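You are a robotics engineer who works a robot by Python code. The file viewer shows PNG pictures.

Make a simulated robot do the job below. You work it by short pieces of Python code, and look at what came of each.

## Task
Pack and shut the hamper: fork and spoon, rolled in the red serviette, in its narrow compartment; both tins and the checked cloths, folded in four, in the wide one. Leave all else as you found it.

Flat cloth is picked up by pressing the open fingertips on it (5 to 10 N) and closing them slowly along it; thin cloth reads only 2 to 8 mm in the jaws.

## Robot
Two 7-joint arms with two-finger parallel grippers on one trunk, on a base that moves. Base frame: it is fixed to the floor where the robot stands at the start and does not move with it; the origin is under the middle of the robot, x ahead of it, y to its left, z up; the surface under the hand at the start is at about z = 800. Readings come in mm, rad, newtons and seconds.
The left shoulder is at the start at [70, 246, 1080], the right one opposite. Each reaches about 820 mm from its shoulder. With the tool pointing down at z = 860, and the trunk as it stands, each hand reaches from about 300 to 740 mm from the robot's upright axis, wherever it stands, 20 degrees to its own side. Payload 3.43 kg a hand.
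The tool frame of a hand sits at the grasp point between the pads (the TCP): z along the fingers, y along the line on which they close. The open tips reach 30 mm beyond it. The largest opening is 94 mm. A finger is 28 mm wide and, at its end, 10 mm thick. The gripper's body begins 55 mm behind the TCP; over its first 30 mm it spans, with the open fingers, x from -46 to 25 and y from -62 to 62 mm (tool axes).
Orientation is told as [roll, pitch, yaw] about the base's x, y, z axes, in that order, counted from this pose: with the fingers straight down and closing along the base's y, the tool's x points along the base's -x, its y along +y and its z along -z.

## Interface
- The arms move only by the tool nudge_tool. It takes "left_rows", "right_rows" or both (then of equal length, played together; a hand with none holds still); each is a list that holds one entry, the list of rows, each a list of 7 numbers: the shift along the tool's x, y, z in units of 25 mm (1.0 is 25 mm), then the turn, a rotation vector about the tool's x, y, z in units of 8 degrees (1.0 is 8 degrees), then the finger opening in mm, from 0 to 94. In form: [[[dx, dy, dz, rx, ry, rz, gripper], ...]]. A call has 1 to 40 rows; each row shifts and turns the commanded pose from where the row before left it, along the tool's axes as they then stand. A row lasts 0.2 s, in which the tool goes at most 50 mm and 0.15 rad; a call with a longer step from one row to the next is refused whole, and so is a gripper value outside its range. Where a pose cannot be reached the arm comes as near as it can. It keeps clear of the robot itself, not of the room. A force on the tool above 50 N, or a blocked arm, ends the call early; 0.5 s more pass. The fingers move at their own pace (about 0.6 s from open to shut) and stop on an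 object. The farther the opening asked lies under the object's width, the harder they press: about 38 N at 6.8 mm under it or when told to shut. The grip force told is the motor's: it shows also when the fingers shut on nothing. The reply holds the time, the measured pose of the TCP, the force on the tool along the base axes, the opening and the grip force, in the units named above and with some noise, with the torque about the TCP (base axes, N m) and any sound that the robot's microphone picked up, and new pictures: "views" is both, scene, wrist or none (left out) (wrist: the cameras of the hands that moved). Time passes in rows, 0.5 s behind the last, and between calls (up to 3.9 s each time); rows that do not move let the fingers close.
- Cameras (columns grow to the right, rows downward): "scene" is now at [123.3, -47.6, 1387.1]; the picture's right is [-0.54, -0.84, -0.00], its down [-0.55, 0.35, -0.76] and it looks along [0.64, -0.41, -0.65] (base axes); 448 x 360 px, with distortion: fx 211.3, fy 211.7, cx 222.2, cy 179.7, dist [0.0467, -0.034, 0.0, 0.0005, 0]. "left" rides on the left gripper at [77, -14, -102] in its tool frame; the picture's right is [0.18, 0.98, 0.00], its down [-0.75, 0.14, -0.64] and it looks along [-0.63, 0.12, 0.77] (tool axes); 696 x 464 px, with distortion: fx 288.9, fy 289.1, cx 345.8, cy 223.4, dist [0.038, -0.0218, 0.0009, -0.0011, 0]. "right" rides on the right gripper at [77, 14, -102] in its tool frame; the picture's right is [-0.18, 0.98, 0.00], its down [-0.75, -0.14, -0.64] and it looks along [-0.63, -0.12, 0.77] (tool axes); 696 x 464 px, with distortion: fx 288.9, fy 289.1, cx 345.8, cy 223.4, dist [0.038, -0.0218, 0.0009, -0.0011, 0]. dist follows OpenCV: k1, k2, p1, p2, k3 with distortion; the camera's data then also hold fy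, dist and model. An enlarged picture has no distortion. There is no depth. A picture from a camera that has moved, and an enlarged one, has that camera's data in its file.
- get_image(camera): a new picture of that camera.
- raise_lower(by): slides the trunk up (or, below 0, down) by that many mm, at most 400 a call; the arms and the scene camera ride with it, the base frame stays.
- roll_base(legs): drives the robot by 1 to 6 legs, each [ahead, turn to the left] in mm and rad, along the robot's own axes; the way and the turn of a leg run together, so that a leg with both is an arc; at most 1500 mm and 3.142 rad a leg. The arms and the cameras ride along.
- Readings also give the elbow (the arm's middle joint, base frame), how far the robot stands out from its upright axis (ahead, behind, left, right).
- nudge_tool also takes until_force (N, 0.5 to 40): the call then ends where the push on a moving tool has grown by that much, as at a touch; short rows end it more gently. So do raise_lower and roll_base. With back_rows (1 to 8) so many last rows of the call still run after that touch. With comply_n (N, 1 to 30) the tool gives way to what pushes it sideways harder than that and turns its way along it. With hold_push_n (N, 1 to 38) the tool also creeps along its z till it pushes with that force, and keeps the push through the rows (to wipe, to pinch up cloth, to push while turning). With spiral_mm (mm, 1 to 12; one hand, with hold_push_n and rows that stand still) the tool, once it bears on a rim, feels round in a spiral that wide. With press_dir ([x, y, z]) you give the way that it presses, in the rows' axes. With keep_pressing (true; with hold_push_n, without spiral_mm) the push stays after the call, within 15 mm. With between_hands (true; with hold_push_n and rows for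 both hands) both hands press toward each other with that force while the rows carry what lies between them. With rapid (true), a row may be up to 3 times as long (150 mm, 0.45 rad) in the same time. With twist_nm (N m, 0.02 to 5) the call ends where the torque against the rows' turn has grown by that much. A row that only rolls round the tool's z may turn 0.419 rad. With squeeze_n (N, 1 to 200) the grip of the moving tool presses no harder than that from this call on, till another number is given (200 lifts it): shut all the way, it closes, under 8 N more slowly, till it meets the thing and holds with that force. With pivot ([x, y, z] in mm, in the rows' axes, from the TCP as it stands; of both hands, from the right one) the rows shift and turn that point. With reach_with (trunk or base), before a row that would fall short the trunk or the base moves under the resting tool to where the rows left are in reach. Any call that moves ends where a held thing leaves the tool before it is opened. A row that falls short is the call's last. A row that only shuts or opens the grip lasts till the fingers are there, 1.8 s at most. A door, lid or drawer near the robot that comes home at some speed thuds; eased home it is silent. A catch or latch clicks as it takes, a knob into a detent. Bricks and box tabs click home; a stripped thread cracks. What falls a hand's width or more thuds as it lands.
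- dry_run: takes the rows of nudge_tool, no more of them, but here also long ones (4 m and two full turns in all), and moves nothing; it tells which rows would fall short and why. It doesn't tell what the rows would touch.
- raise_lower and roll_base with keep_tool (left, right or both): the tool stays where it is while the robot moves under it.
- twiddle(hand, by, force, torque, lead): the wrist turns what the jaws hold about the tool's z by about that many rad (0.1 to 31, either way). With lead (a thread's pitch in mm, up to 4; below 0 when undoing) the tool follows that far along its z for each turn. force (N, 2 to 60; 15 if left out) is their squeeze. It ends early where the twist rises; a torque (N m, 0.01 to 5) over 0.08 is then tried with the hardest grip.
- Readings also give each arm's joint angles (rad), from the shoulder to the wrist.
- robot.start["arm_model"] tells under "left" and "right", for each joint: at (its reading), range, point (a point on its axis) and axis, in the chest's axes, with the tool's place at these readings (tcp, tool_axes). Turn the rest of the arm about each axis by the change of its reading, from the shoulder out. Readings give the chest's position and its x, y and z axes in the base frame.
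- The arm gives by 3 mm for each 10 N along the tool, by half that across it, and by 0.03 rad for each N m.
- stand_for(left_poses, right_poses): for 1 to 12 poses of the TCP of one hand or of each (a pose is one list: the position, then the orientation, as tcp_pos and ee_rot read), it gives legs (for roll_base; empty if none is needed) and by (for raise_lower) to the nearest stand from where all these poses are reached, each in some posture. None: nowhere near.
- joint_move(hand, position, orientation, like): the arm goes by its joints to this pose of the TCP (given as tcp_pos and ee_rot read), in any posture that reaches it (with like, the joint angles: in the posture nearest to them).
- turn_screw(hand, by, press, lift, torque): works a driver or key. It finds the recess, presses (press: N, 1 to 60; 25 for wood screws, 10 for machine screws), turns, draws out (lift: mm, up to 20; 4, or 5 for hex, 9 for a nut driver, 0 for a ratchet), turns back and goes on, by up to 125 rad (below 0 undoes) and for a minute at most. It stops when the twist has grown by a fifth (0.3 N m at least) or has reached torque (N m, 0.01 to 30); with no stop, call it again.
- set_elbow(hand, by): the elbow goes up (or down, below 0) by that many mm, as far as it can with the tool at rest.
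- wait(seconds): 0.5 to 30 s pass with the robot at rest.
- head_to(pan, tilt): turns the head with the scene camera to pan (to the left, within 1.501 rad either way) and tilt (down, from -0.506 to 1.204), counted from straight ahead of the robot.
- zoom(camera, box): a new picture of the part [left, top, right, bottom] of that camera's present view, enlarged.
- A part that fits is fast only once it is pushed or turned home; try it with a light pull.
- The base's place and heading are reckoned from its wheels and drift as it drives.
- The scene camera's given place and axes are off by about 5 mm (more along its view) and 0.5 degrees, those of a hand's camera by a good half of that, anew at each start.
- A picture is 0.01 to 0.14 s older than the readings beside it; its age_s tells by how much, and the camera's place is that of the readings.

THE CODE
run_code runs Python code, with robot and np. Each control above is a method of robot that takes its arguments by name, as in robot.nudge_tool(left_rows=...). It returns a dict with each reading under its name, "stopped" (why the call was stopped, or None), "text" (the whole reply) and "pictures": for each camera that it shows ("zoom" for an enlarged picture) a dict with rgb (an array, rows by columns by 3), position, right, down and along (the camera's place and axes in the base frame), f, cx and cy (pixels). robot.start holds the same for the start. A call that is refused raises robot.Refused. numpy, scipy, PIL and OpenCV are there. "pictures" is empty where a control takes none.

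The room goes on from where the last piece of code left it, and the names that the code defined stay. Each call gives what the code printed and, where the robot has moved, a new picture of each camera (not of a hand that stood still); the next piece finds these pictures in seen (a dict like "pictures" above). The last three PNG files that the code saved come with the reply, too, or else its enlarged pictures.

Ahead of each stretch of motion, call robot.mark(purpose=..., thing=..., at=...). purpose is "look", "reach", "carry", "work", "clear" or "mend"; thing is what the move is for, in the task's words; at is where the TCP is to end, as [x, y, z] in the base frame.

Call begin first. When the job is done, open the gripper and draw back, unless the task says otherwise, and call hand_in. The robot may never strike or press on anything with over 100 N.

Request:
begin()

```text
The code runs in /workdir/runs/start0.
clock: 0.0
left_tcp_pos: [545.3, -51.1, 960.3]
left_ee_rot: [-0.002, 0.0, 0.0]
left_wrist_force: [0.0, 0.0, 0.0]
left_torque: [0.0, 0.0, 0.0]
left_grip_width: 93.9
left_gripper_force: 0.0
left_joint angles: [2.192, -0.162, 0.796, 1.093, -0.133, -1.501, 1.26]
left_elbow: [312.0, 178.0, 1227.0]
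right_tcp_pos: [343.9, -452.6, 990.1]
right_ee_rot: [0.0, -0.003, 0.0]
right_wrist_force: [0.0, 0.0, 0.0]
right_torque: [0.0, 0.0, 0.0]
right_grip_width: 93.9
right_gripper_force: 0.1
right_joint angles: [1.92, 1.791, 1.573, 2.129, -0.513, -2.438, 1.295]
right_elbow: [38.0, -535.0, 1068.0]
trunk travel left (down, up): [-660.0, 180.0]
robot x, y, heading: [0.5, -0.8, 0.002]
stands out: [600.0, 270.0, 310.0, 600.0]
chest position: [0.1, -0.3, 1079.8]
chest axes: [[1.0, 0.0, -0.0001], [0.0, 1.0, 0.0002], [0.0001, -0.0002, 1.0]]
head pan, tilt: [-0.574, 0.712]
at 0 s; pictures: scene, right, left
```

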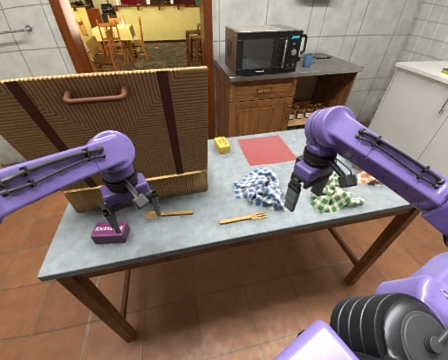

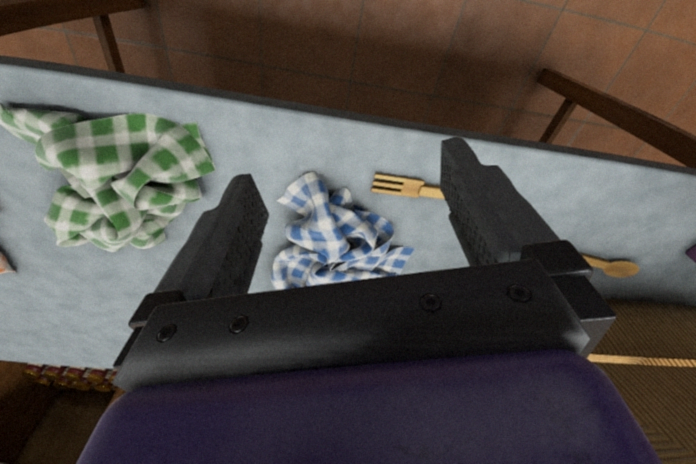

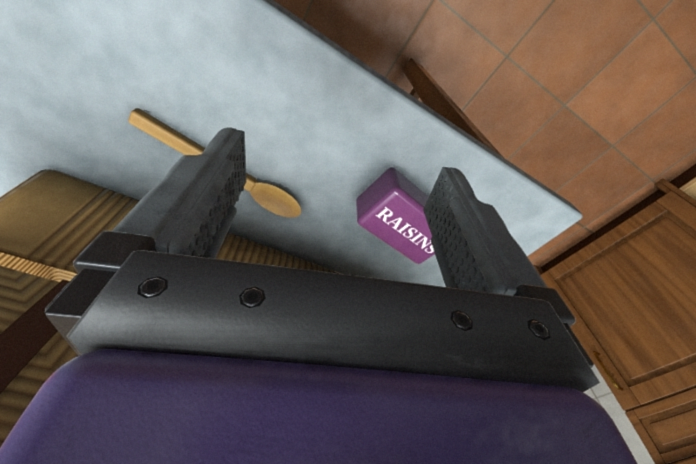

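```python
print(robot.start.keys())
import pprint
pprint.pprint(robot.start['arm_model'])
s=robot.start['pictures']['scene']
print({k:v for k,v in s.items() if k!='rgb'})
from PIL import Image
z=robot.zoom(camera='scene',box=[0,40,224,260]); Image.fromarray(z['pictures']['zoom']['rgb']).save('a.png')
z=robot.zoom(camera='scene',box=[200,100,448,260]); Image.fromarray(z['pictures']['zoom']['rgb']).save('b.png')
print({k:(v if k!='rgb' else v.shape) for k,v in z['pictures']['zoom'].items()})
```

```text
dict_keys(['stopped', 'text', 'clock', 'left_tcp_pos', 'left_ee_rot', 'left_wrist_force', 'left_torque', 'left_grip_width', 'left_gripper_force', 'left_joint angles', 'left_elbow', 'right_tcp_pos', 'right_ee_rot', 'right_wrist_force', 'right_torque', 'right_grip_width', 'right_gripper_force', 'right_joint angles', 'right_elbow', 'trunk travel left (down, up)', 'robot x, y, heading', 'stands out', 'chest position', 'chest axes', 'head pan, tilt', 'pictures', 'arm_model'])
{'left': {'at': [2.19144,
                 -0.16301,
                 0.79552,
                 1.09205,
                 -0.13282,
                 -1.50116,
                 1.26083],
          'axis': [[0.0, -1.0, 0.0002],
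                   [-0.5817, 0.0002, 0.8134],
                   [-0.8026, 0.1621, -0.574],
                   [0.5078, 0.6905, -0.5151],
                   [-0.6475, 0.7003, 0.3005],
                   [-0.8249, -0.2631, 0.5004],
                   [-0.0005, 0.0023, 1.0]],
          'point': [[69.9, 177.3, 0.0],
                    [69.9, 246.5, 0.0],
                    [139.6, 232.4, 49.9],
                    [311.5, 178.7, 147.3],
                    [397.7, 109.1, 139.0],
                    [545.0, -50.2, 70.7],
                    [545.0, -50.3, 15.7]],
          'range': [[-1.15192, 2.96706],
                    [-0.40143, 2.56563],
                    [-2.56563, 2.56563],
                    [0.03491, 2.51327],
                    [-2.86234, 2.86234],
                    [-2.86234, 2.86234],
                    [-3.00197, 3.00197]],
          'slides': [False, False, False, False, False, False, False],
          'tcp': [545.1, -50.6, -119.3],
          'tool_axes': [[-1.0, -0.0002, -0.0005],
                        [-0.0002, 1.0, -0.0023],
                        [0.0005, -0.0023, -1.0]]},
 'right': {'at': [1.92056,
                  1.79141,
                  1.57307,
                  2.12983,
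                  -0.5126,
                  -2.43875,
                  1.29591],
           'axis': [[0.0, -1.0, 0.0002],
                    [0.3427, -0.0002, -0.9394],
                    [-0.2055, -0.9758, -0.0748],
                    [-0.3448, 0.0007, 0.9387],
                    [0.8855, 0.3321, 0.325],
                    [0.8354, -0.2351, -0.4969],
                    [0.0037, -0.0008, -1.0]],
           'point': [[69.9, -176.8, 0.1],
                     [69.9, -246.0, 0.1],
                     [52.0, -330.8, -6.4],
                     [37.5, -535.1, -11.5],
                     [141.5, -527.5, 26.7],
                     [342.9, -452.0, 100.6],
                     [343.1, -452.0, 45.6]],
           'range': [[-1.15192, 2.96706],
                     [-0.40143, 2.56563],
                     [-2.56563, 2.56563],
                     [0.03491, 2.51327],
                     [-2.86234, 2.86234],
                     [-2.86234, 2.86234],
                     [-3.00197, 3.00197]],
           'slides': [False, False, False, False, False, False, False],
           'tcp': [343.7, -452.1, -89.4],
           'tool_axes': [[-1.0, -0.0005, -0.0037],
                         [-0.0005, 1.0, -0.0008],
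                         [0.0037, -0.0008, -1.0]]}}
{'position': array([ 123.3,  -47.6, 1387.1]), 'right': array([-5.426e-01, -8.400e-01, -1.000e-04]), 'down': array([-0.5492,  0.3549, -0.7566]), 'along': array([ 0.6355, -0.4104, -0.6539]), 'f': 211.3, 'cx': 222.2, 'cy': 179.7, 'fy': 211.7, 'dist': array([ 0.0467, -0.034 ,  0.    ,  0.0005,  0.    ]), 'model': 'radial', 'age_s': 0.047}
{'position': array([ 123.3,  -47.6, 1387.1]), 'right': array([-5.426e-01, -8.400e-01, -1.000e-04]), 'down': array([-0.5492,  0.3549, -0.7566]), 'along': array([ 0.6355, -0.4104, -0.6539]), 'f': 383.9, 'cx': 40.1, 'cy': 178.5, 'age_s': 0.047, 'rgb': (358, 448, 3)}
at 0 s; pictures: a.png, b.png
```

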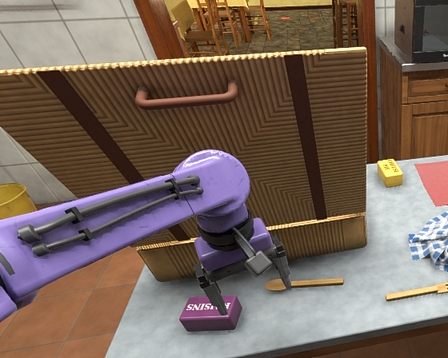

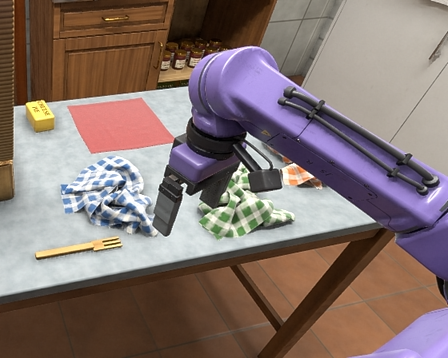

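```python
import cv2, numpy as np
from PIL import Image, ImageDraw
from scipy.spatial.transform import Rotation as Rot
np.set_printoptions(precision=1,suppress=True,linewidth=160)
def ray(p,u,v):
    f=p['f']; fy=p.get('fy',f)
    if 'dist' in p and p['dist'] is not None:
        K=np.array([[f,0,p['cx']],[0,fy,p['cy']],[0,0,1.]])
        x,y=cv2.undistortPoints(np.array([[[u,v]]],float),K,np.array(p['dist'],float))[0,0]
    else:
        x=(u-p['cx'])/f; y=(v-p['cy'])/fy
    d=np.array(p['right'])*x+np.array(p['down'])*y+np.array(p['along'])
    return np.array(p['position'],float), d/np.linalg.norm(d)
def onz(p,u,v,z=800):
    o,d=ray(p,u,v); return o+d*(z-o[2])/d[2]
def proj(p,P):
    P=np.atleast_2d(np.array(P,float))-np.array(p['position'])
    c=np.stack([P@np.array(p['right']),P@np.array(p['down']),P@np.array(p['along'])],1)
    f=p['f']; fy=p.get('fy',f)
    x=c[:,0]/c[:,2]; y=c[:,1]/c[:,2]
    if 'dist' in p and p['dist'] is not None:
        k1,k2,p1,p2,k3=p['dist']; r2=x*x+y*y
        r2=np.minimum(r2,2.6)
        s=1+k1*r2+k2*r2*r2+k3*r2**3
        x,y=x*s+2*p1*x*y+p2*(r2+2*x*x), y*s+p1*(r2+2*y*y)+2*p2*x*y
    return np.stack([x*f+p['cx'],y*fy+p['cy']],1)
def tri(*obs):
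    A=np.zeros((3,3));b=np.zeros(3);R=[]
    for p,u,v in obs:
        o,d=ray(p,u,v);M=np.eye(3)-np.outer(d,d);A+=M;b+=M@o;R.append((o,M))
    X=np.linalg.solve(A,b)
    return X,[round(float(np.linalg.norm(M@(X-o))),1) for o,M in R]
def save(p,name,scale=1):
    im=Image.fromarray(p['rgb'] if isinstance(p,dict) else p)
    if scale!=1: im=im.resize((int(im.width*scale),int(im.height*scale)),Image.LANCZOS)
    im.save(name)
def zoom(cam,box,name=None,scale=2):
    p=robot.zoom(camera=cam,box=[int(b) for b in box])['pictures']['zoom']
    if name: save(p,name,scale)
    return p
S0=robot.start['pictures']['scene']; L0=robot.start['pictures']['left']; R0=robot.start['pictures']['right']
save(S0,'a.png',3)
zb=zoom('scene',[200,120,300,200],'b.png')
zc=zoom('scene',[300,140,400,220],'c.png')
for n,(u,v) in dict(tfl=(39,277),tfr=(413,208),tbr=(300,128),hl=(77,213),hr=(207,190),red=(266,150),blue=(260,190),green=(335,196),orange=(368,180),rais=(110,237),spoon=(170,214),fork=(245,218),cheese=(222,149)).items():
    print(n,onz(S0,u,v))
```

```text
tfl [624.4 229.1 800. ]
tfr [ 186.8 -912.2  800. ]
tbr [  834.9 -1049.4   800. ]
hl [822.3 115.4 800. ]
hr [ 673.9 -330.4  800. ]
red [ 766.2 -726.3  800. ]
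blue [ 558.5 -509.3  800. ]
green [ 376.8 -729.8  800. ]
orange [ 361.7 -926.7  800. ]
rais [653.6  38.5 800. ]
spoon [ 638.1 -158.3  800. ]
fork [ 478.3 -372.   800. ]
cheese [ 895.2 -544.9  800. ]
at 0 s; pictures: a.png, b.png, c.png
```

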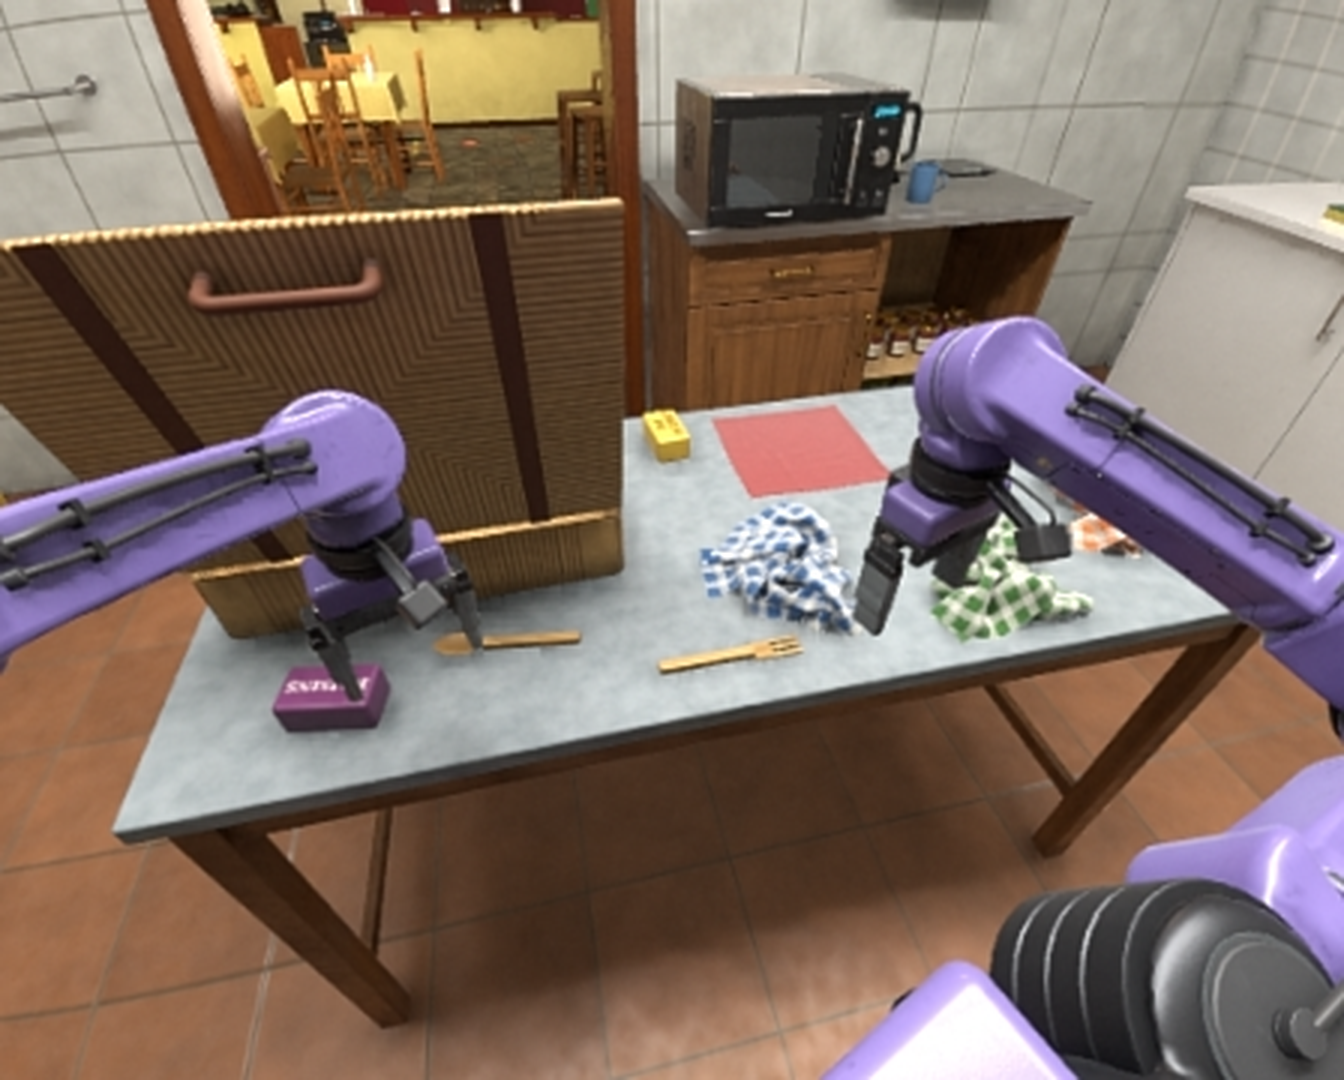

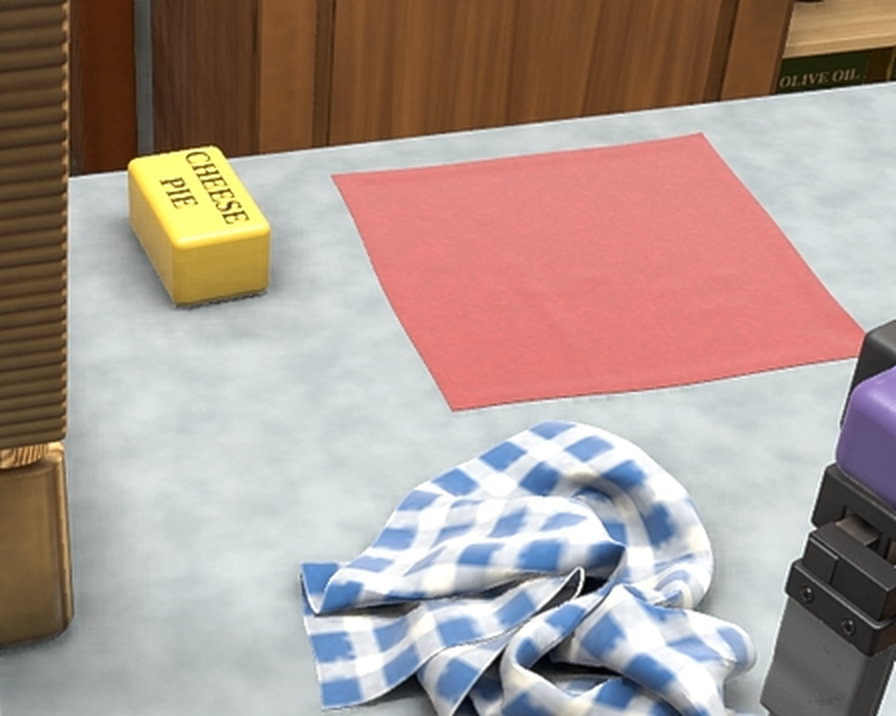

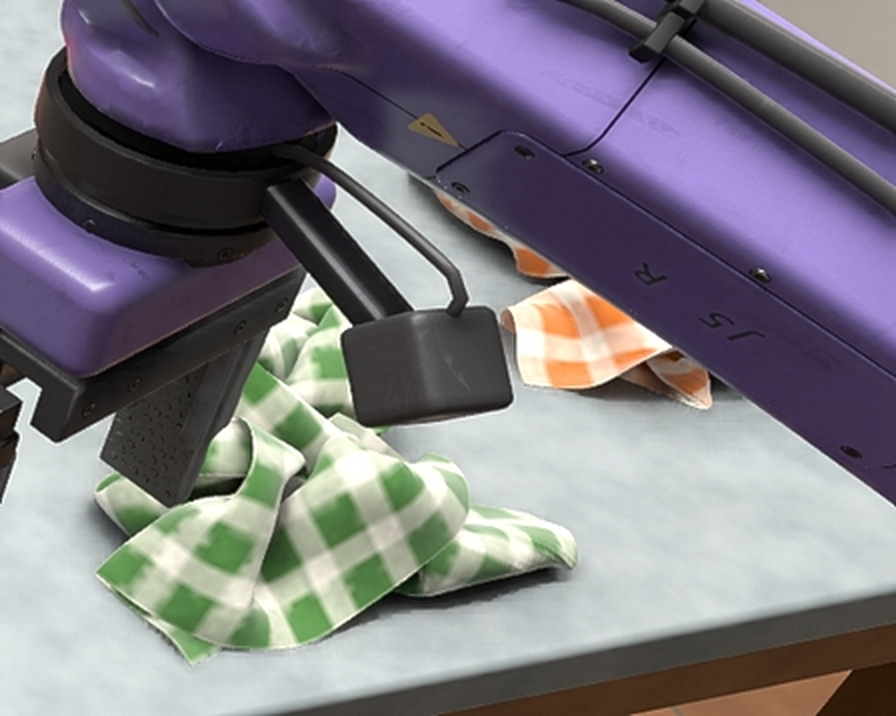

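```python
robot.mark(purpose='look',thing='room round the table',at=[545,-51,960])
r=robot.head_to(pan=0.45,tilt=0.55); SA=r['pictures']['scene']; save(SA,'a.png',2.5)
r=robot.head_to(pan=-1.25,tilt=0.55); SB=r['pictures']['scene']; save(SB,'b.png',2.5)
print(r['text'])
```

```text
clock: 3.8
left_tcp_pos: [545.3, -51.1, 960.3]
left_ee_rot: [-0.002, 0.0, 0.0]
left_wrist_force: [-0.1, -0.1, 0.3]
left_torque: [0.02, -0.01, 0.0]
left_grip_width: 93.9
left_gripper_force: 0.1
left_joint angles: [2.192, -0.162, 0.796, 1.093, -0.133, -1.501, 1.26]
left_elbow: [312.0, 178.0, 1227.0]
right_tcp_pos: [343.9, -452.6, 990.1]
right_ee_rot: [0.0, -0.003, 0.0]
right_wrist_force: [-0.1, 0.3, 0.1]
right_torque: [-0.04, -0.02, 0.0]
right_grip_width: 93.9
right_gripper_force: 0.1
right_joint angles: [1.92, 1.791, 1.573, 2.129, -0.513, -2.438, 1.295]
right_elbow: [38.0, -535.0, 1068.0]
trunk travel left (down, up): [-660.0, 180.0]
robot x, y, heading: [0.5, -0.8, 0.002]
stands out: [600.0, 270.0, 310.0, 600.0]
chest position: [0.1, -0.3, 1079.8]
chest axes: [[1.0, 0.0, -0.0001], [0.0, 1.0, 0.0002], [0.0001, -0.0002, 1.0]]
head pan, tilt: [-1.25, 0.55]
at 4 s; pictures: scene, a.png, b.png
```

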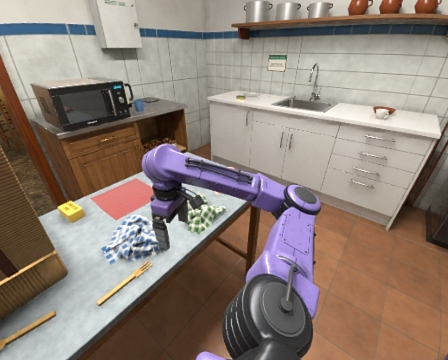

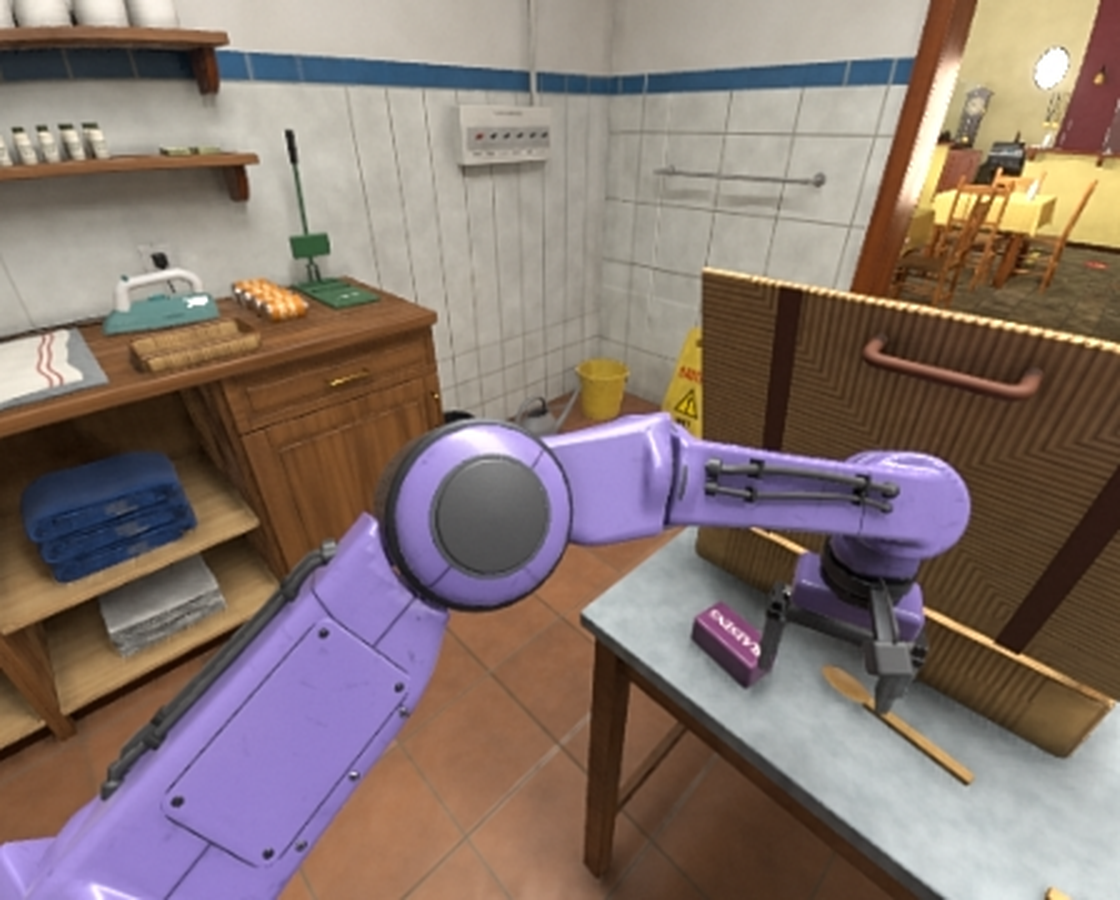

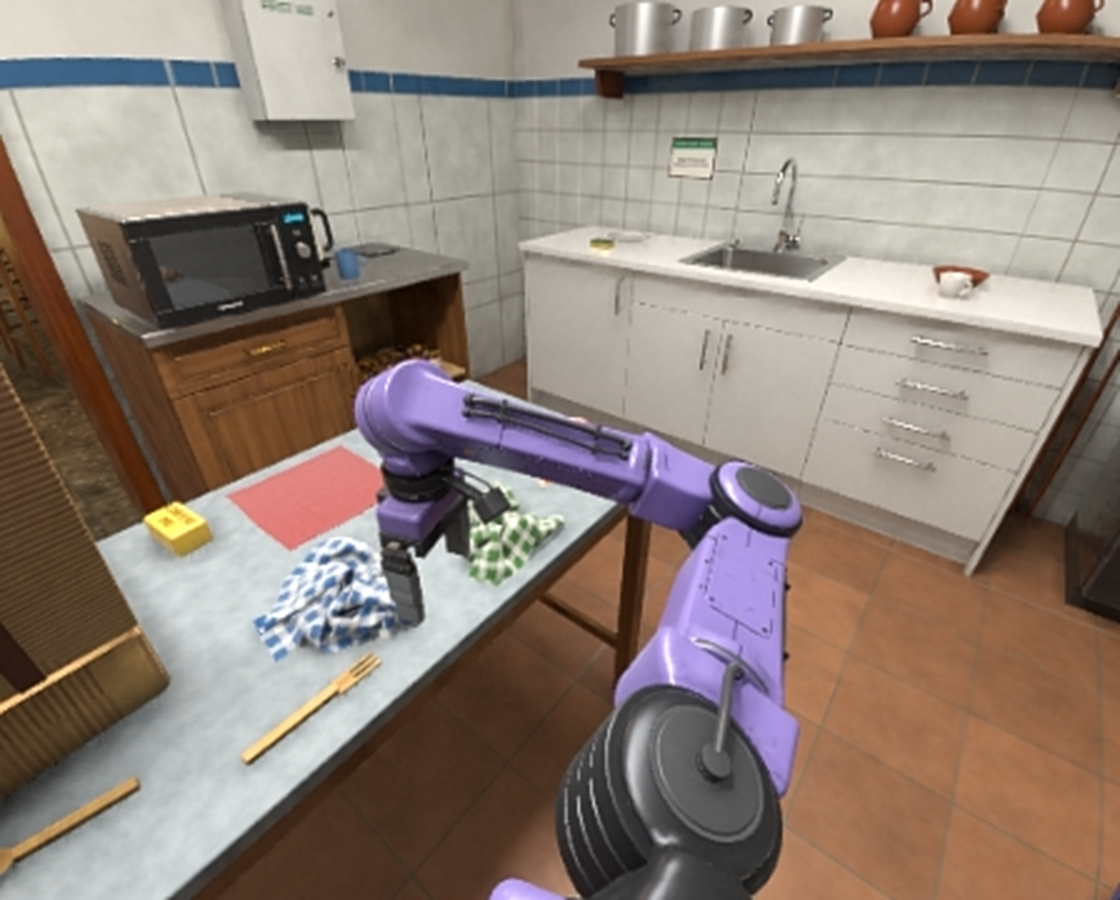

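```python
def pr(p,name,u,v,z,sc=1): print(name,onz(p,u/sc,v/sc,z))
# floor points
pr(SA,'left cabinet front leg',68,738,0,2.5)
pr(SA,'left cab top corner',437,320,900,2.5)
pr(SA,'left cab top edge',0,437,900,2.5)
pr(SA,'corner room',600,385,0,2.5)
pr(SA,'bucket',600,422,0,2.5)
pr(SA,'table leg',598,875,0,2.5)
pr(SA,'table corner',582,615,800,2.5)
pr(SA,'table edge',935,895,800,2.5)
pr(SA,'table side',692,528,800,2.5)
pr(SB,'sink right foot',968,575,0,2.5)
pr(SB,'sink top r',1102,338,900,2.5)
pr(SB,'sink top l',519,245,900,2.5)
pr(SB,'mw top fl',148,340,900,2.5)
pr(SB,'mw top fr',468,264,900,2.5)
pr(SB,'mw top bl',78,300,900,2.5)
pr(SB,'door post',160,500,0,2.5)
pr(SB,'table back edge',98,542,800,2.5)
pr(SB,'table back edge',355,430,800,2.5)
pr(SB,'table side edge',470,380,800,2.5)
pr(SB,'table front edge',175,895,800,2.5)
pr(SB,'table front edge',620,505,800,2.5)
for n,u,v in [('red',333,175),('red',702,133),('red',453,410),('red',875,355)]:
    print(n,onz(zb,u/2,v/2,800))
print(tri((S0,39,277),(SA,582/2.5,615/2.5)))
print(tri((S0,622/3,200/3),(SB,0,365/2.5)))
pl=robot.start['pictures']
print('fork end',tri((S0,661/3,667/3),(SB,247/2.5,760/2.5)), 'tines',tri((S0,802/3,645/3),(R0,373,183)))
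print('spoon end',tri((S0,580/3,637/3),(L0,132,117)),'tip',tri((S0,436/3,647/3),(L0,301,212),(R0,640,269)))
print('corner',tri((S0,39,277),(L0,582,216)))
```

```text
left cabinet front leg [ 294.5 1569.     0. ]
left cab top corner [1380.9 1040.3  900. ]
left cab top edge [ 455.9 1352.5  900. ]
corner room [3011.  1123.6    0. ]
bucket [2557.3  942.2    0. ]
table leg [635.7 181.5   0. ]
table corner [623.6 235.7 800. ]
table edge [ 467.1 -183.6  800. ]
table side [884.2 139.2 800. ]
sink right foot [ -888.6 -1903.4     0. ]
sink top r [ -889.2 -1879.5   900. ]
sink top l [ 1095.7 -2591.8   900. ]
mw top fl [ 1548.7 -1050.9   900. ]
mw top fr [ 1148.4 -2149.9   900. ]
mw top bl [ 2117.3 -1257.8   900. ]
door post [ 2294.3 -1318.7     0. ]
table back edge [1022.6 -496.6  800. ]
table back edge [ 853.2 -954.4  800. ]
table side edge [  727.7 -1291.8   800. ]
table front edge [ 474.  -170.1  800. ]
table front edge [ 212.5 -869.7  800. ]
red [ 928.6 -663.5  800. ]
red [ 845.2 -887.1  800. ]
red [ 705.  -577.2  800. ]
red [ 621.5 -795.1  800. ]
(array([661.5, 250.2, 755. ]), [1.0, 1.0])
(array([ 548. , -289. , 1267.6]), [7.6, 7.6])
fork end (array([ 529.9, -302. ,  767.2]), [0.9, 0.9]) tines (array([ 441.8, -439.2,  813. ]), [2.4, 2.4])
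spoon end (array([ 591.4, -228.5,  811.4]), [0.9, 0.9]) tip (array([663.7, -79.8, 813.5]), [2.5, 2.3, 3.6])
corner (array([616.3, 224.6, 810.2]), [0.5, 0.5])
at 4 s; pictures: none, as the robot has not moved
```

```python
import time
TO=np.array([622.,230.,0]); TH=-0.3637
def Rz(a): return np.array([[np.cos(a),-np.sin(a),0],[np.sin(a),np.cos(a),0],[0,0,1.]])
def b2t(P): return (np.array(P,float)-TO)@Rz(TH)
def t2b(P): return np.array(P,float)@Rz(TH).T+TO
robot.mark(purpose='look',thing='fork, spoon and tin',at=[545,-51,960])
t=time.time()
r=robot.head_to(pan=-0.36,tilt=1.0); SC=r['pictures']['scene']; save(SC,'a.png',2.5)
print(time.time()-t)
```

```text
1.6163945198059082
at 5 s; pictures: scene, a.png
```

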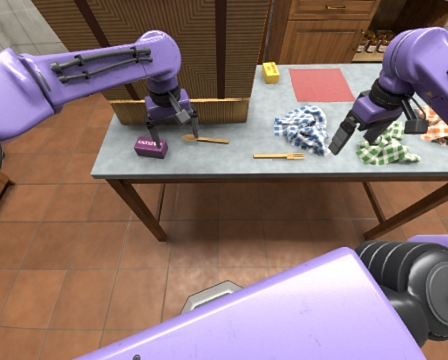

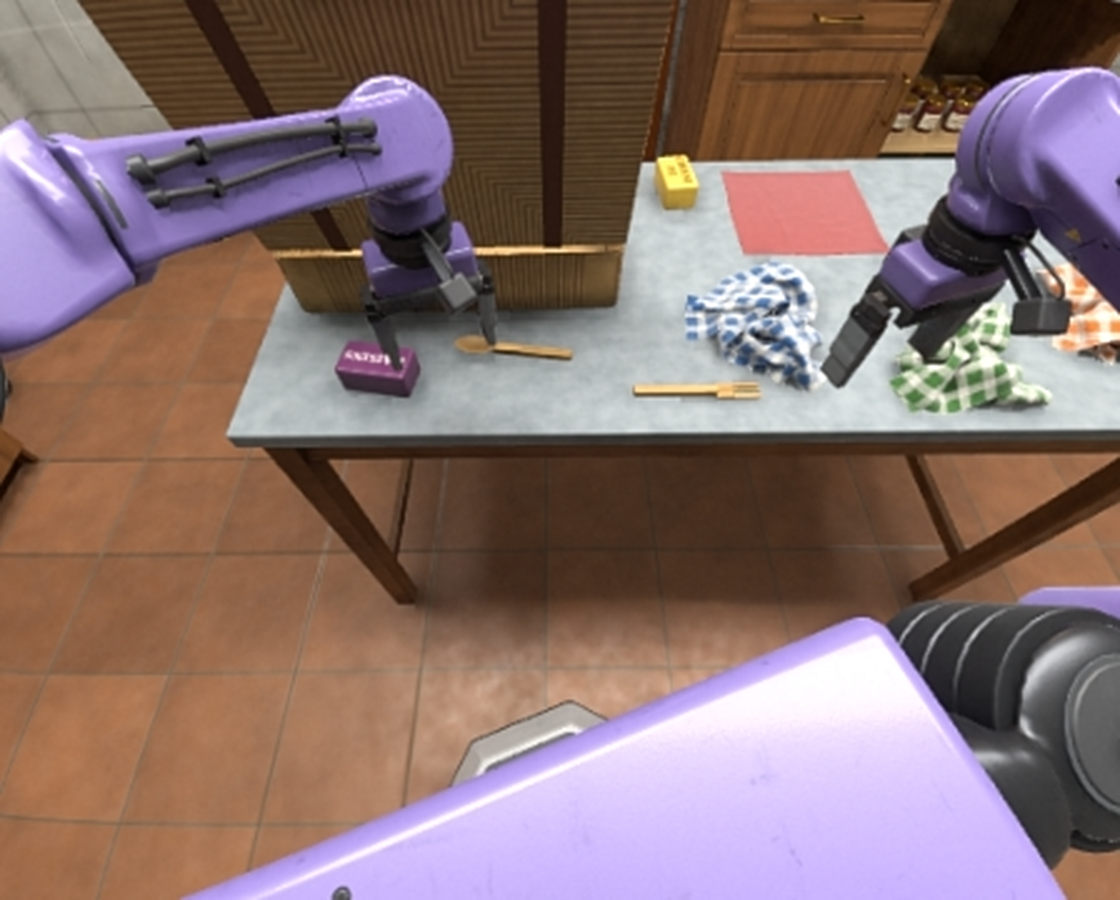

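```python
z1=zoom('scene',[125,115,200,175],'a.png')
z2=zoom('scene',[170,110,245,170],'b.png')
z3=zoom('scene',[245,100,335,172],'c.png')
print(b2t(SC['position']))
for n,u,v,z in [('base',571,700,250),('base',472,742,250),('leg',405,602,0),('leg r',915,598,0),('tc',228,437,800),('te',1110,430,800),('tb',645,161,800),('tb',950,158,800),('ts',288,285,800)]:
    P=onz(SC,u/2.5,v/2.5,z); print(n,P,b2t(P))
```

```text
[-380.9 -418.4 1364.2]
base [ 245.8 -105.   250. ] [-232.4 -446.9  250. ]
base [245.3  90.4 250. ] [-302.4 -264.5  250. ]
leg [637.7 193.7   0. ] [ 27.6 -28.4   0. ]
leg r [  190.8 -1037.5     0. ] [   47.9 -1338.      0. ]
tc [620.8 231.3 800. ] [ -1.6   0.8 800. ]
te [ 234.4 -829.5  800. ] [   14.7 -1128.1   800. ]
tb [1011.6 -544.2  800. ] [ 639.5 -584.9  800. ]
tb [  811.9 -1093.2   800. ] [  648.2 -1169.1   800. ]
ts [889.4 132.  800. ] [284.8   3.5 800. ]
at 5 s; pictures: a.png, b.png, c.png
```

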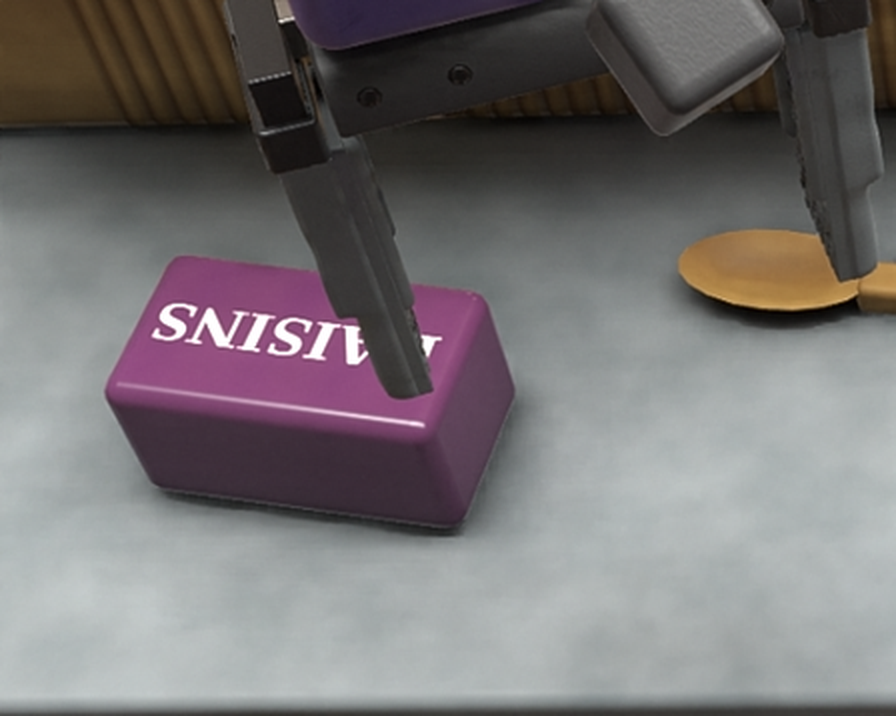

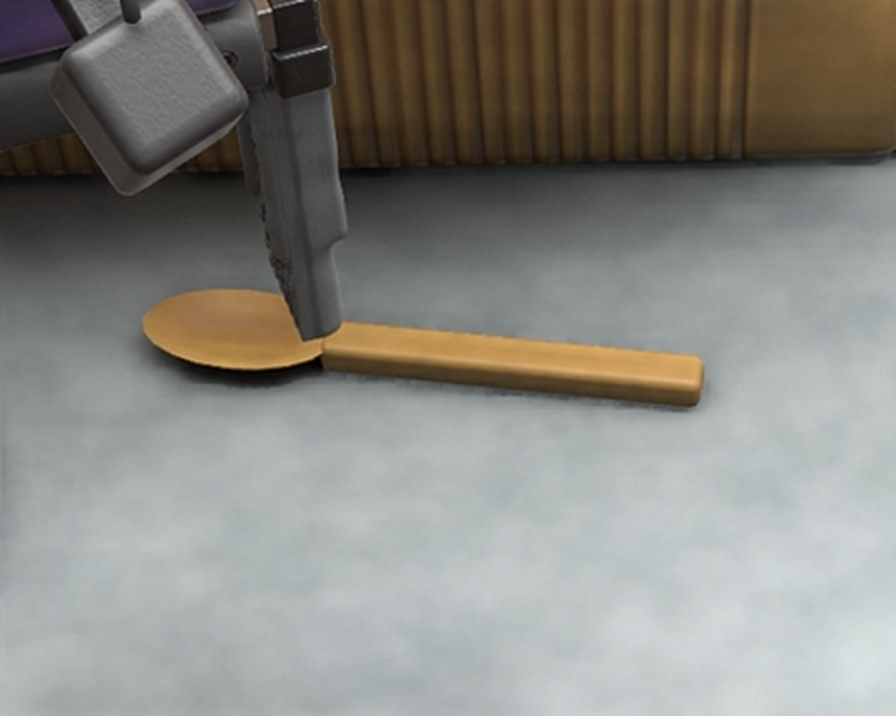

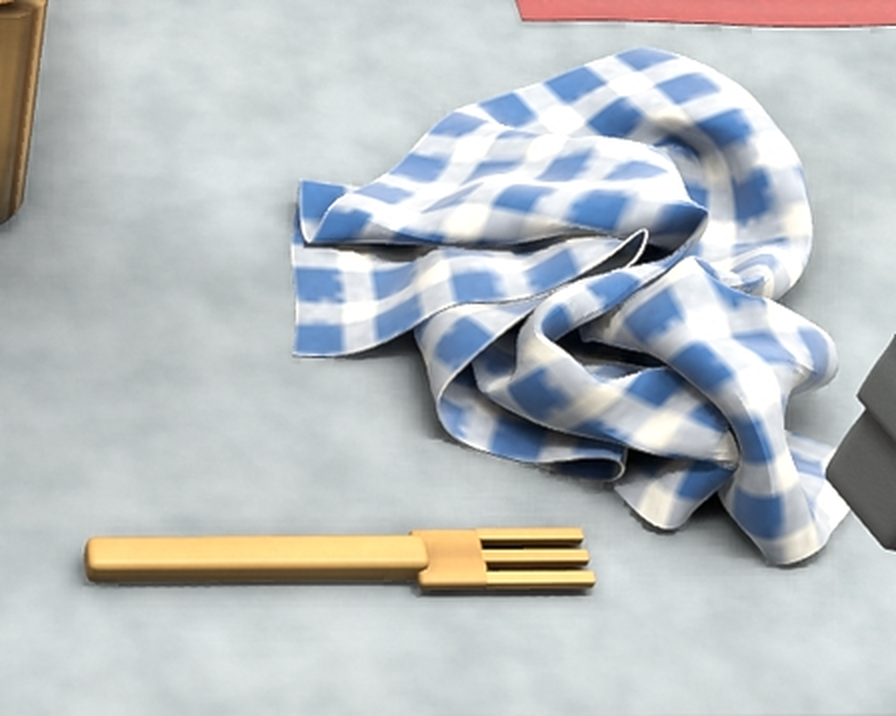

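```python
def pt(p,u,v,z,sc=2): return onz(p,u/sc,v/sc,z)
for n,p,u,v,z in [('tin bl',z1,155,488,800),('tin br',z1,462,528,800),('tin br far',z1,518,398,800),
  ('tin t1',z1,105,392,845),('tin t2',z1,430,432,845),('tin t3',z1,485,292,845),('tin t4',z1,172,255,845),
  ('sp tip',z2,142,325,808),('sp bowl far',z2,228,289,808),('sp bowl near',z2,240,368,808),('sp neck bot',z2,325,371,800),('sp end bot',z2,698,406,800),('sp end top near',z2,700,385,810),('sp end top far',z2,703,356,810),('sp neck top far',z2,335,321,810),
  ('fk end bot',z3,87,582,800),('fk end top near',z3,86,568,810),('fk end top far',z3,90,537,810),('fk neck bot',z3,418,584,800),('fk neck top far',z3,424,536,810),('fk tine far',z3,583,528,807),('fk tine near',z3,595,582,807),
  ('hamper br',z2,890,157,800),('hamper b',z1,5,127,800)]:
    P=pt(p,u,v,z); print(n,P,b2t(P))
# lid: right edge lies in plane Y=const, left too
def onY(p,u,v,Y):
    o,d=ray(p,u,v); o=b2t(o); d=d@Rz(TH); return o+d*(Y-o[1])/d[1]
def onX(p,u,v,X):
    o,d=ray(p,u,v); o=b2t(o); d=d@Rz(TH); return o+d*(X-o[0])/d[0]
print(b2t(pt(SC,303,311,800,2.5)),b2t(pt(SC,617,305,800,2.5)))
print('lid top left',onY(SA,703/2.5,268/2.5,-35),'rim',onY(SC,272/2.5,252/2.5,-35))
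print('lid top right',onY(S0,622/3,200/3,-515))
print(tri((SA,880/2.5,352/2.5),(S0,200/3,285/3)))
```

```text
tin bl [647.6  81.3 800. ] [  76.8 -129.9  800. ]
tin br [602.6   2.5 800. ] [  62.8 -219.6  800. ]
tin br far [644.4 -23.1 800. ] [ 111.  -228.5  800. ]
tin t1 [643.5  80.4 845. ] [  73.3 -132.2  845. ]
tin t2 [598.9   1.3 845. ] [  59.7 -221.9  845. ]
tin t3 [643.5 -23.3 845. ] [ 110.2 -229.1  845. ]
tin t4 [688.2  55.7 845. ] [ 123.8 -139.3  845. ]
sp tip [671.5 -79.2 808. ] [ 156.2 -271.4  808. ]
sp bowl far [ 676.8 -107.4  808. ] [ 171.2 -295.8  808. ]
sp bowl near [ 644.4 -101.9  808. ] [ 139.  -302.3  808. ]
sp neck bot [ 641.8 -126.6  800. ] [ 145.4 -326.2  800. ]
sp end bot [ 589.5 -226.2  800. ] [ 131.9 -438.   800. ]
sp end top near [ 588.6 -226.2  810. ] [ 131.1 -438.3  810. ]
sp end top far [ 599.  -231.3  810. ] [ 142.6 -439.3  810. ]
sp neck top far [ 650.8 -133.5  810. ] [ 156.2 -329.4  810. ]
fk end bot [ 499.3 -281.6  800. ] [  67.3 -521.8  800. ]
fk end top near [ 498.  -279.3  810. ] [  65.3 -520.1  810. ]
fk end top far [ 509.6 -286.2  810. ] [  78.6 -522.4  810. ]
fk neck bot [ 459.3 -385.9  800. ] [  67.  -633.5  800. ]
fk neck top far [ 470.5 -391.7  810. ] [  79.6 -634.9  810. ]
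fk tine far [ 456.6 -446.   807. ] [  85.9 -690.6  807. ]
fk tine near [ 435.  -437.1  807. ] [  62.6 -689.9  807. ]
hamper br [ 666.7 -322.6  800. ] [ 238.3 -500.5  800. ]
hamper b [812.1 103.6 800. ] [222.6 -50.5 800. ]
[227.5 -34.4 800. ] [ 244.7 -509.4  800. ]
lid top left [ 123.7  -35.  1270.2] rim [227.4 -35.  903.5]
lid top right [ 162. -515. 1264.]
(array([ 653.9,  -21.8, 1232.9]), [2.7, 2.7])
at 5 s; pictures: none, as the robot has not moved
```

```python
R0m=np.diag([-1.,1,-1])
ST={'r':r}
def eul2R(e): return Rot.from_euler('xyz',e).as_matrix()@R0m
def R2eul(R): return Rot.from_matrix(R@R0m).as_euler('xyz')
def pose(h):
    r=ST['r']; return np.array(r[h+'_tcp_pos'],float),eul2R(r[h+'_ee_rot'])
def tpose(h):
    p,R=pose(h); return b2t(p),Rz(TH).T@R
def rv(v): return Rot.from_rotvec(np.array(v,float)).as_matrix()
D=np.pi/180
def ori(yaw,lean=0,lean_dir=0):
    """table-frame orientation: yaw deg; fingers lean by 'lean' deg so that they point toward lean_dir (deg)"""
    ax=np.array([np.sin(lean_dir*D),-np.cos(lean_dir*D),0])
    return rv(ax*lean*D)@Rz(yaw*D)@R0m
def tip2tcp(P,R): return np.array(P,float)-30*R[:,2]
def show(r=None):
    r=r or ST['r']
    if r.get('stopped'): print('STOPPED:',r['stopped'])
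    for h in('left','right'):
        p,R=tpose(h)
        print(h,'tcp',p,'tip',p+30*R[:,2],'z',np.round(R[:,2]*100),'x',np.round(R[:,0]*100),'w',r[h+'_grip_width'],'gf',r[h+'_gripper_force'],'F',np.array(r[h+'_wrist_force'])@Rz(TH),'q',[round(x,2) for x in r[h+'_joint angles']],'elb',b2t(r[h+'_elbow']))
    x,y,a=r['robot x, y, heading']; print('base',b2t([x,y,0])[:2],round((a-TH)/D,1),'chest z',r['chest position'][2],'t',r['clock'])
    std=set(robot.start.keys())
    for l in r['text'].split('\n'):
        if l.split(':')[0] not in std: print('>>',l)
def build(paths,blend=True):
    """paths: {hand:[(pos,R,grip,speed[,stop]),...]} in table frame, equal numbers of waypoints. returns rows per hand"""
    hs=list(paths); n=len(paths[hs[0]])
    P={h:[ST.get('cmd',{}).get(h,tpose(h))[0]] for h in hs}; RR={h:[ST.get('cmd',{}).get(h,tpose(h))[1]] for h in hs}
    G={h:[ST.setdefault('g',{'left':94.,'right':94.})[h]] for h in hs}
    dur=[]
    for i in range(n):
        T=0.0
        for h in hs:
            w=paths[h][i]
            p=P[h][-1] if w[0] is None else np.array(w[0],float); R=RR[h][-1] if w[1] is None else w[1]
            g=G[h][-1] if w[2] is None else w[2]; v=w[3] if len(w)>3 else 150
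            ang=np.linalg.norm(Rot.from_matrix(RR[h][-1].T@R).as_rotvec())
            T=max(T,np.linalg.norm(p-P[h][-1])/v,ang/min(0.68,max(v/200,0.3)))
            if len(w)>4: T=max(T,w[4])
            P[h].append(p);RR[h].append(R);G[h].append(g)
        dur.append(max(T,0.2))
    tt=np.r_[0,np.cumsum(dur)]; N=int(np.ceil(tt[-1]/0.2-1e-6)); ts=np.linspace(0,tt[-1],N+1)
    out={};traj={}
    for h in hs:
        from scipy.spatial.transform import Slerp
        ps=np.stack([np.interp(ts,tt,np.array(P[h])[:,k]) for k in range(3)],1)
        Rs=Slerp(tt,Rot.from_matrix(np.array(RR[h])))(np.clip(ts,0,tt[-1])).as_matrix()
        gs=np.interp(ts,tt,G[h])
        if blend and N>=3:
            ps=np.r_[ps[:1],ps,ps[-1:],ps[-1:]]; Rs=np.r_[Rs[:1],Rs,Rs[-1:],Rs[-1:]]; gs=np.r_[gs,gs[-1]]
            ps=np.r_[ps[:1],(ps[1:-2]+ps[2:-1])/2,ps[-1:]]
            Rs=np.array([Rs[0]]+[Rot.from_matrix([a,b]).mean().as_matrix() for a,b in zip(Rs[1:-2],Rs[2:-1])]+[Rs[-1]])
            ps=ps[:-1];Rs=Rs[:-1]
        rows=[]
        for k in range(1,len(ps)):
            d=Rs[k-1].T@(ps[k]-ps[k-1])/25; w=Rot.from_matrix(Rs[k-1].T@Rs[k]).as_rotvec()/(8*D)
            rows.append([float(x) for x in np.r_[d,w,np.clip(gs[k],0,94)]])
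        out[h]=rows; traj[h]=(ps,Rs,gs)
    return out,traj
LOG=[]
def do(r):
    ST['r']=r; LOG.append(r['text']); return r
def go(left=None,right=None,dry=False,quiet=False,blend=True,**kw):
    paths={h:p for h,p in(('left',left),('right',right)) if p}
    rows,traj=build(paths,blend); n=len(next(iter(rows.values())))
    if dry:
        st=max(1,int(np.ceil(n/40))); a={}
        for h in rows:
            ps,Rs,gs=traj[h]; idx=list(range(0,n,st))+[n]
            a[h+'_rows']=[[[float(x) for x in np.r_[Rs[i].T@(ps[j]-ps[i])/25,Rot.from_matrix(Rs[i].T@Rs[j]).as_rotvec()/(8*D),gs[j]]] for i,j in zip(idx[:-1],idx[1:])]]
        r=robot.dry_run(**a); print('dry',n,'rows:',[l for l in r['text'].split('\n') if l.split(':')[0] not in robot.start]); return r
    for s in range(0,n,40):
        r=do(robot.nudge_tool(**{h+'_rows':[rows[h][s:s+40]] for h in rows},**kw))
        for h in rows: ST['g'][h]=rows[h][s:s+40][-1][6]
        if r['stopped']: break
    for h in rows:
        pe,Re=traj[h][0][-1],traj[h][1][-1]; pm,Rm=tpose(h)
        e=np.linalg.norm(pe-pm); ea=np.linalg.norm(Rot.from_matrix(Re.T@Rm).as_rotvec())
        ST.setdefault('cmd',{}).pop(h,None)
        if not r['stopped'] and 'hold_push_n' not in kw and 'comply_n' not in kw and e<6 and ea<0.05: ST['cmd'][h]=(pe,Re)
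        elif not r['stopped'] and 'hold_push_n' not in kw: print('!!',h,'off by',pm-pe,round(ea,3))
    if not quiet: show()
    return r
def mark(purpose,thing,at): robot.mark(purpose=purpose,thing=thing,at=[round(float(x),1) for x in t2b(at)])
def ortho(p,X0,X1,Y0,Y1,z=800,res=1.0,name=None,grid=50,flip=False):
    """top view in table frame; up=+X,left=+Y (flip: seen from the far side)"""
    Xs=np.arange(X1,X0,-res); Ys=np.arange(Y1,Y0,-res)
    if flip: Xs=Xs[::-1];Ys=Ys[::-1]
    XX,YY=np.meshgrid(Xs,Ys,indexing='ij')
    uv=proj(p,t2b(np.stack([XX.ravel(),YY.ravel(),np.full(XX.size,z)],1))).reshape(*XX.shape,2).astype(np.float32)
    im=Image.fromarray(cv2.remap(p['rgb'],uv[...,0],uv[...,1],cv2.INTER_CUBIC))
    if grid:
        d=ImageDraw.Draw(im,'RGBA')
        for X in np.arange(np.ceil(X0/grid)*grid,X1,grid):
            v=abs(X-Xs[0])/res; d.line([(0,v),(im.width,v)],fill=(0,0,0,60)); d.text((2,v),str(int(X)),fill=(255,255,0,255))
        for Y in np.arange(np.ceil(Y0/grid)*grid,Y1,grid):
            u=abs(Y-Ys[0])/res; d.line([(u,0),(u,im.height)],fill=(0,0,0,60)); d.text((u+2,2),str(int(Y)),fill=(255,255,0,255))
    if name: im.save(name)
    return im
zz=zoom('scene',[225,40,448,180])
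ortho(zz,-20,680,-1300,-450,res=0.8,name='a.png')
Rt=ori(-99+0,0); print(Rt)
for yaw in(-99,81):
    go(left=[([92,-180,900],ori(yaw),80),([92,-180,840],None,None)],dry=True)
go(right=[([72,-600,900],ori(90),30),([72,-600,833],None,None),([72,-600,900],None,None),([280,-850,900],ori(0,15,0),None),([280,-850,833],None,None)],dry=True)
```

```text
[[ 0.2  1.   0. ]
 [ 1.  -0.2  0. ]
 [ 0.   0.  -1. ]]
dry 19 rows: ['every row is in reach']
dry 11 rows: ['every row is in reach']
dry 29 rows: ['every row is in reach']
at 5 s; pictures: scene, a.png
```

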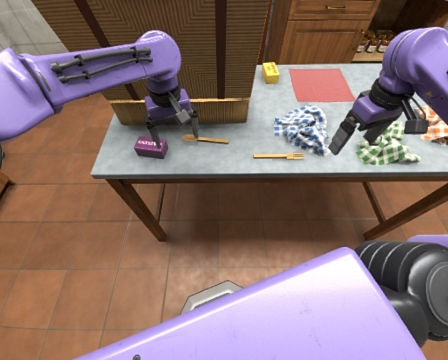

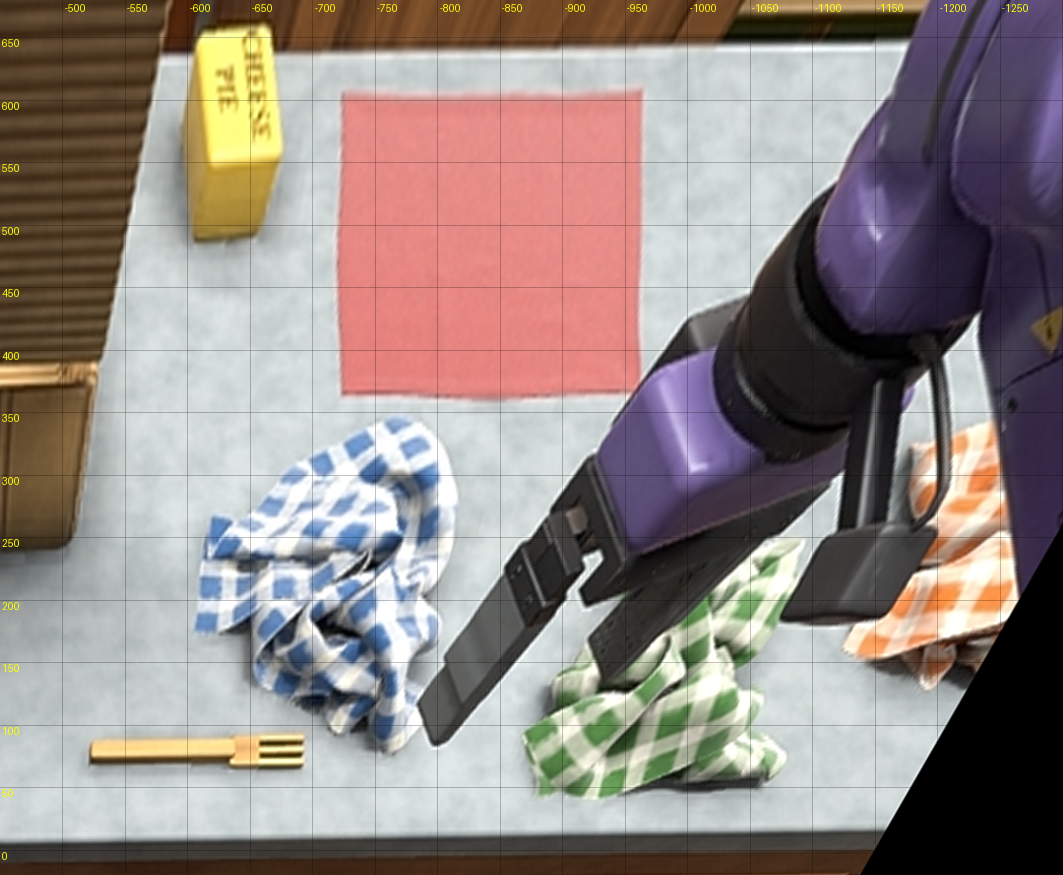

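```python
mark('reach','fork',[74,-600,880])
r=go(left=[([50,-215,925],ori(55),85,150),([88,-180,905],ori(81),80,120)],
     right=[([30,-660,930],ori(60),60,180),([74,-600,880],ori(90),36,150)],views='both')
```

```text
left tcp [  88.  -180.   904.6] tip [  88.  -180.   874.6] z [   0.    0. -100.] x [-15. -99.   0.] w 80.9 gf 0.1 F [-0.9 -0.   1.2] q [1.94, -0.22, 0.46, 0.66, 0.1, -1.56, 1.98] elb [-241.6 -155.1 1155. ]
right tcp [  74.3 -599.9  880. ] tip [  74.2 -600.1  850. ] z [  -0.   -0. -100.] x [  -0. -100.    0.] w 36.1 gf 0.1 F [-0.6 -0.7  0.4] q [1.79, 1.26, 1.29, 1.86, -0.96, -1.8, -0.06] elb [-145.6 -851.6 1097. ]
base [-498.7 -436.8] 21.0 chest z 1079.8 t 8.0
>> left joints allow a turn about the tool's z of: [5.236, -1.047]
>> right joints allow a turn about the tool's z of: [3.142, -2.967]
at 8 s; pictures: scene, right, left
```

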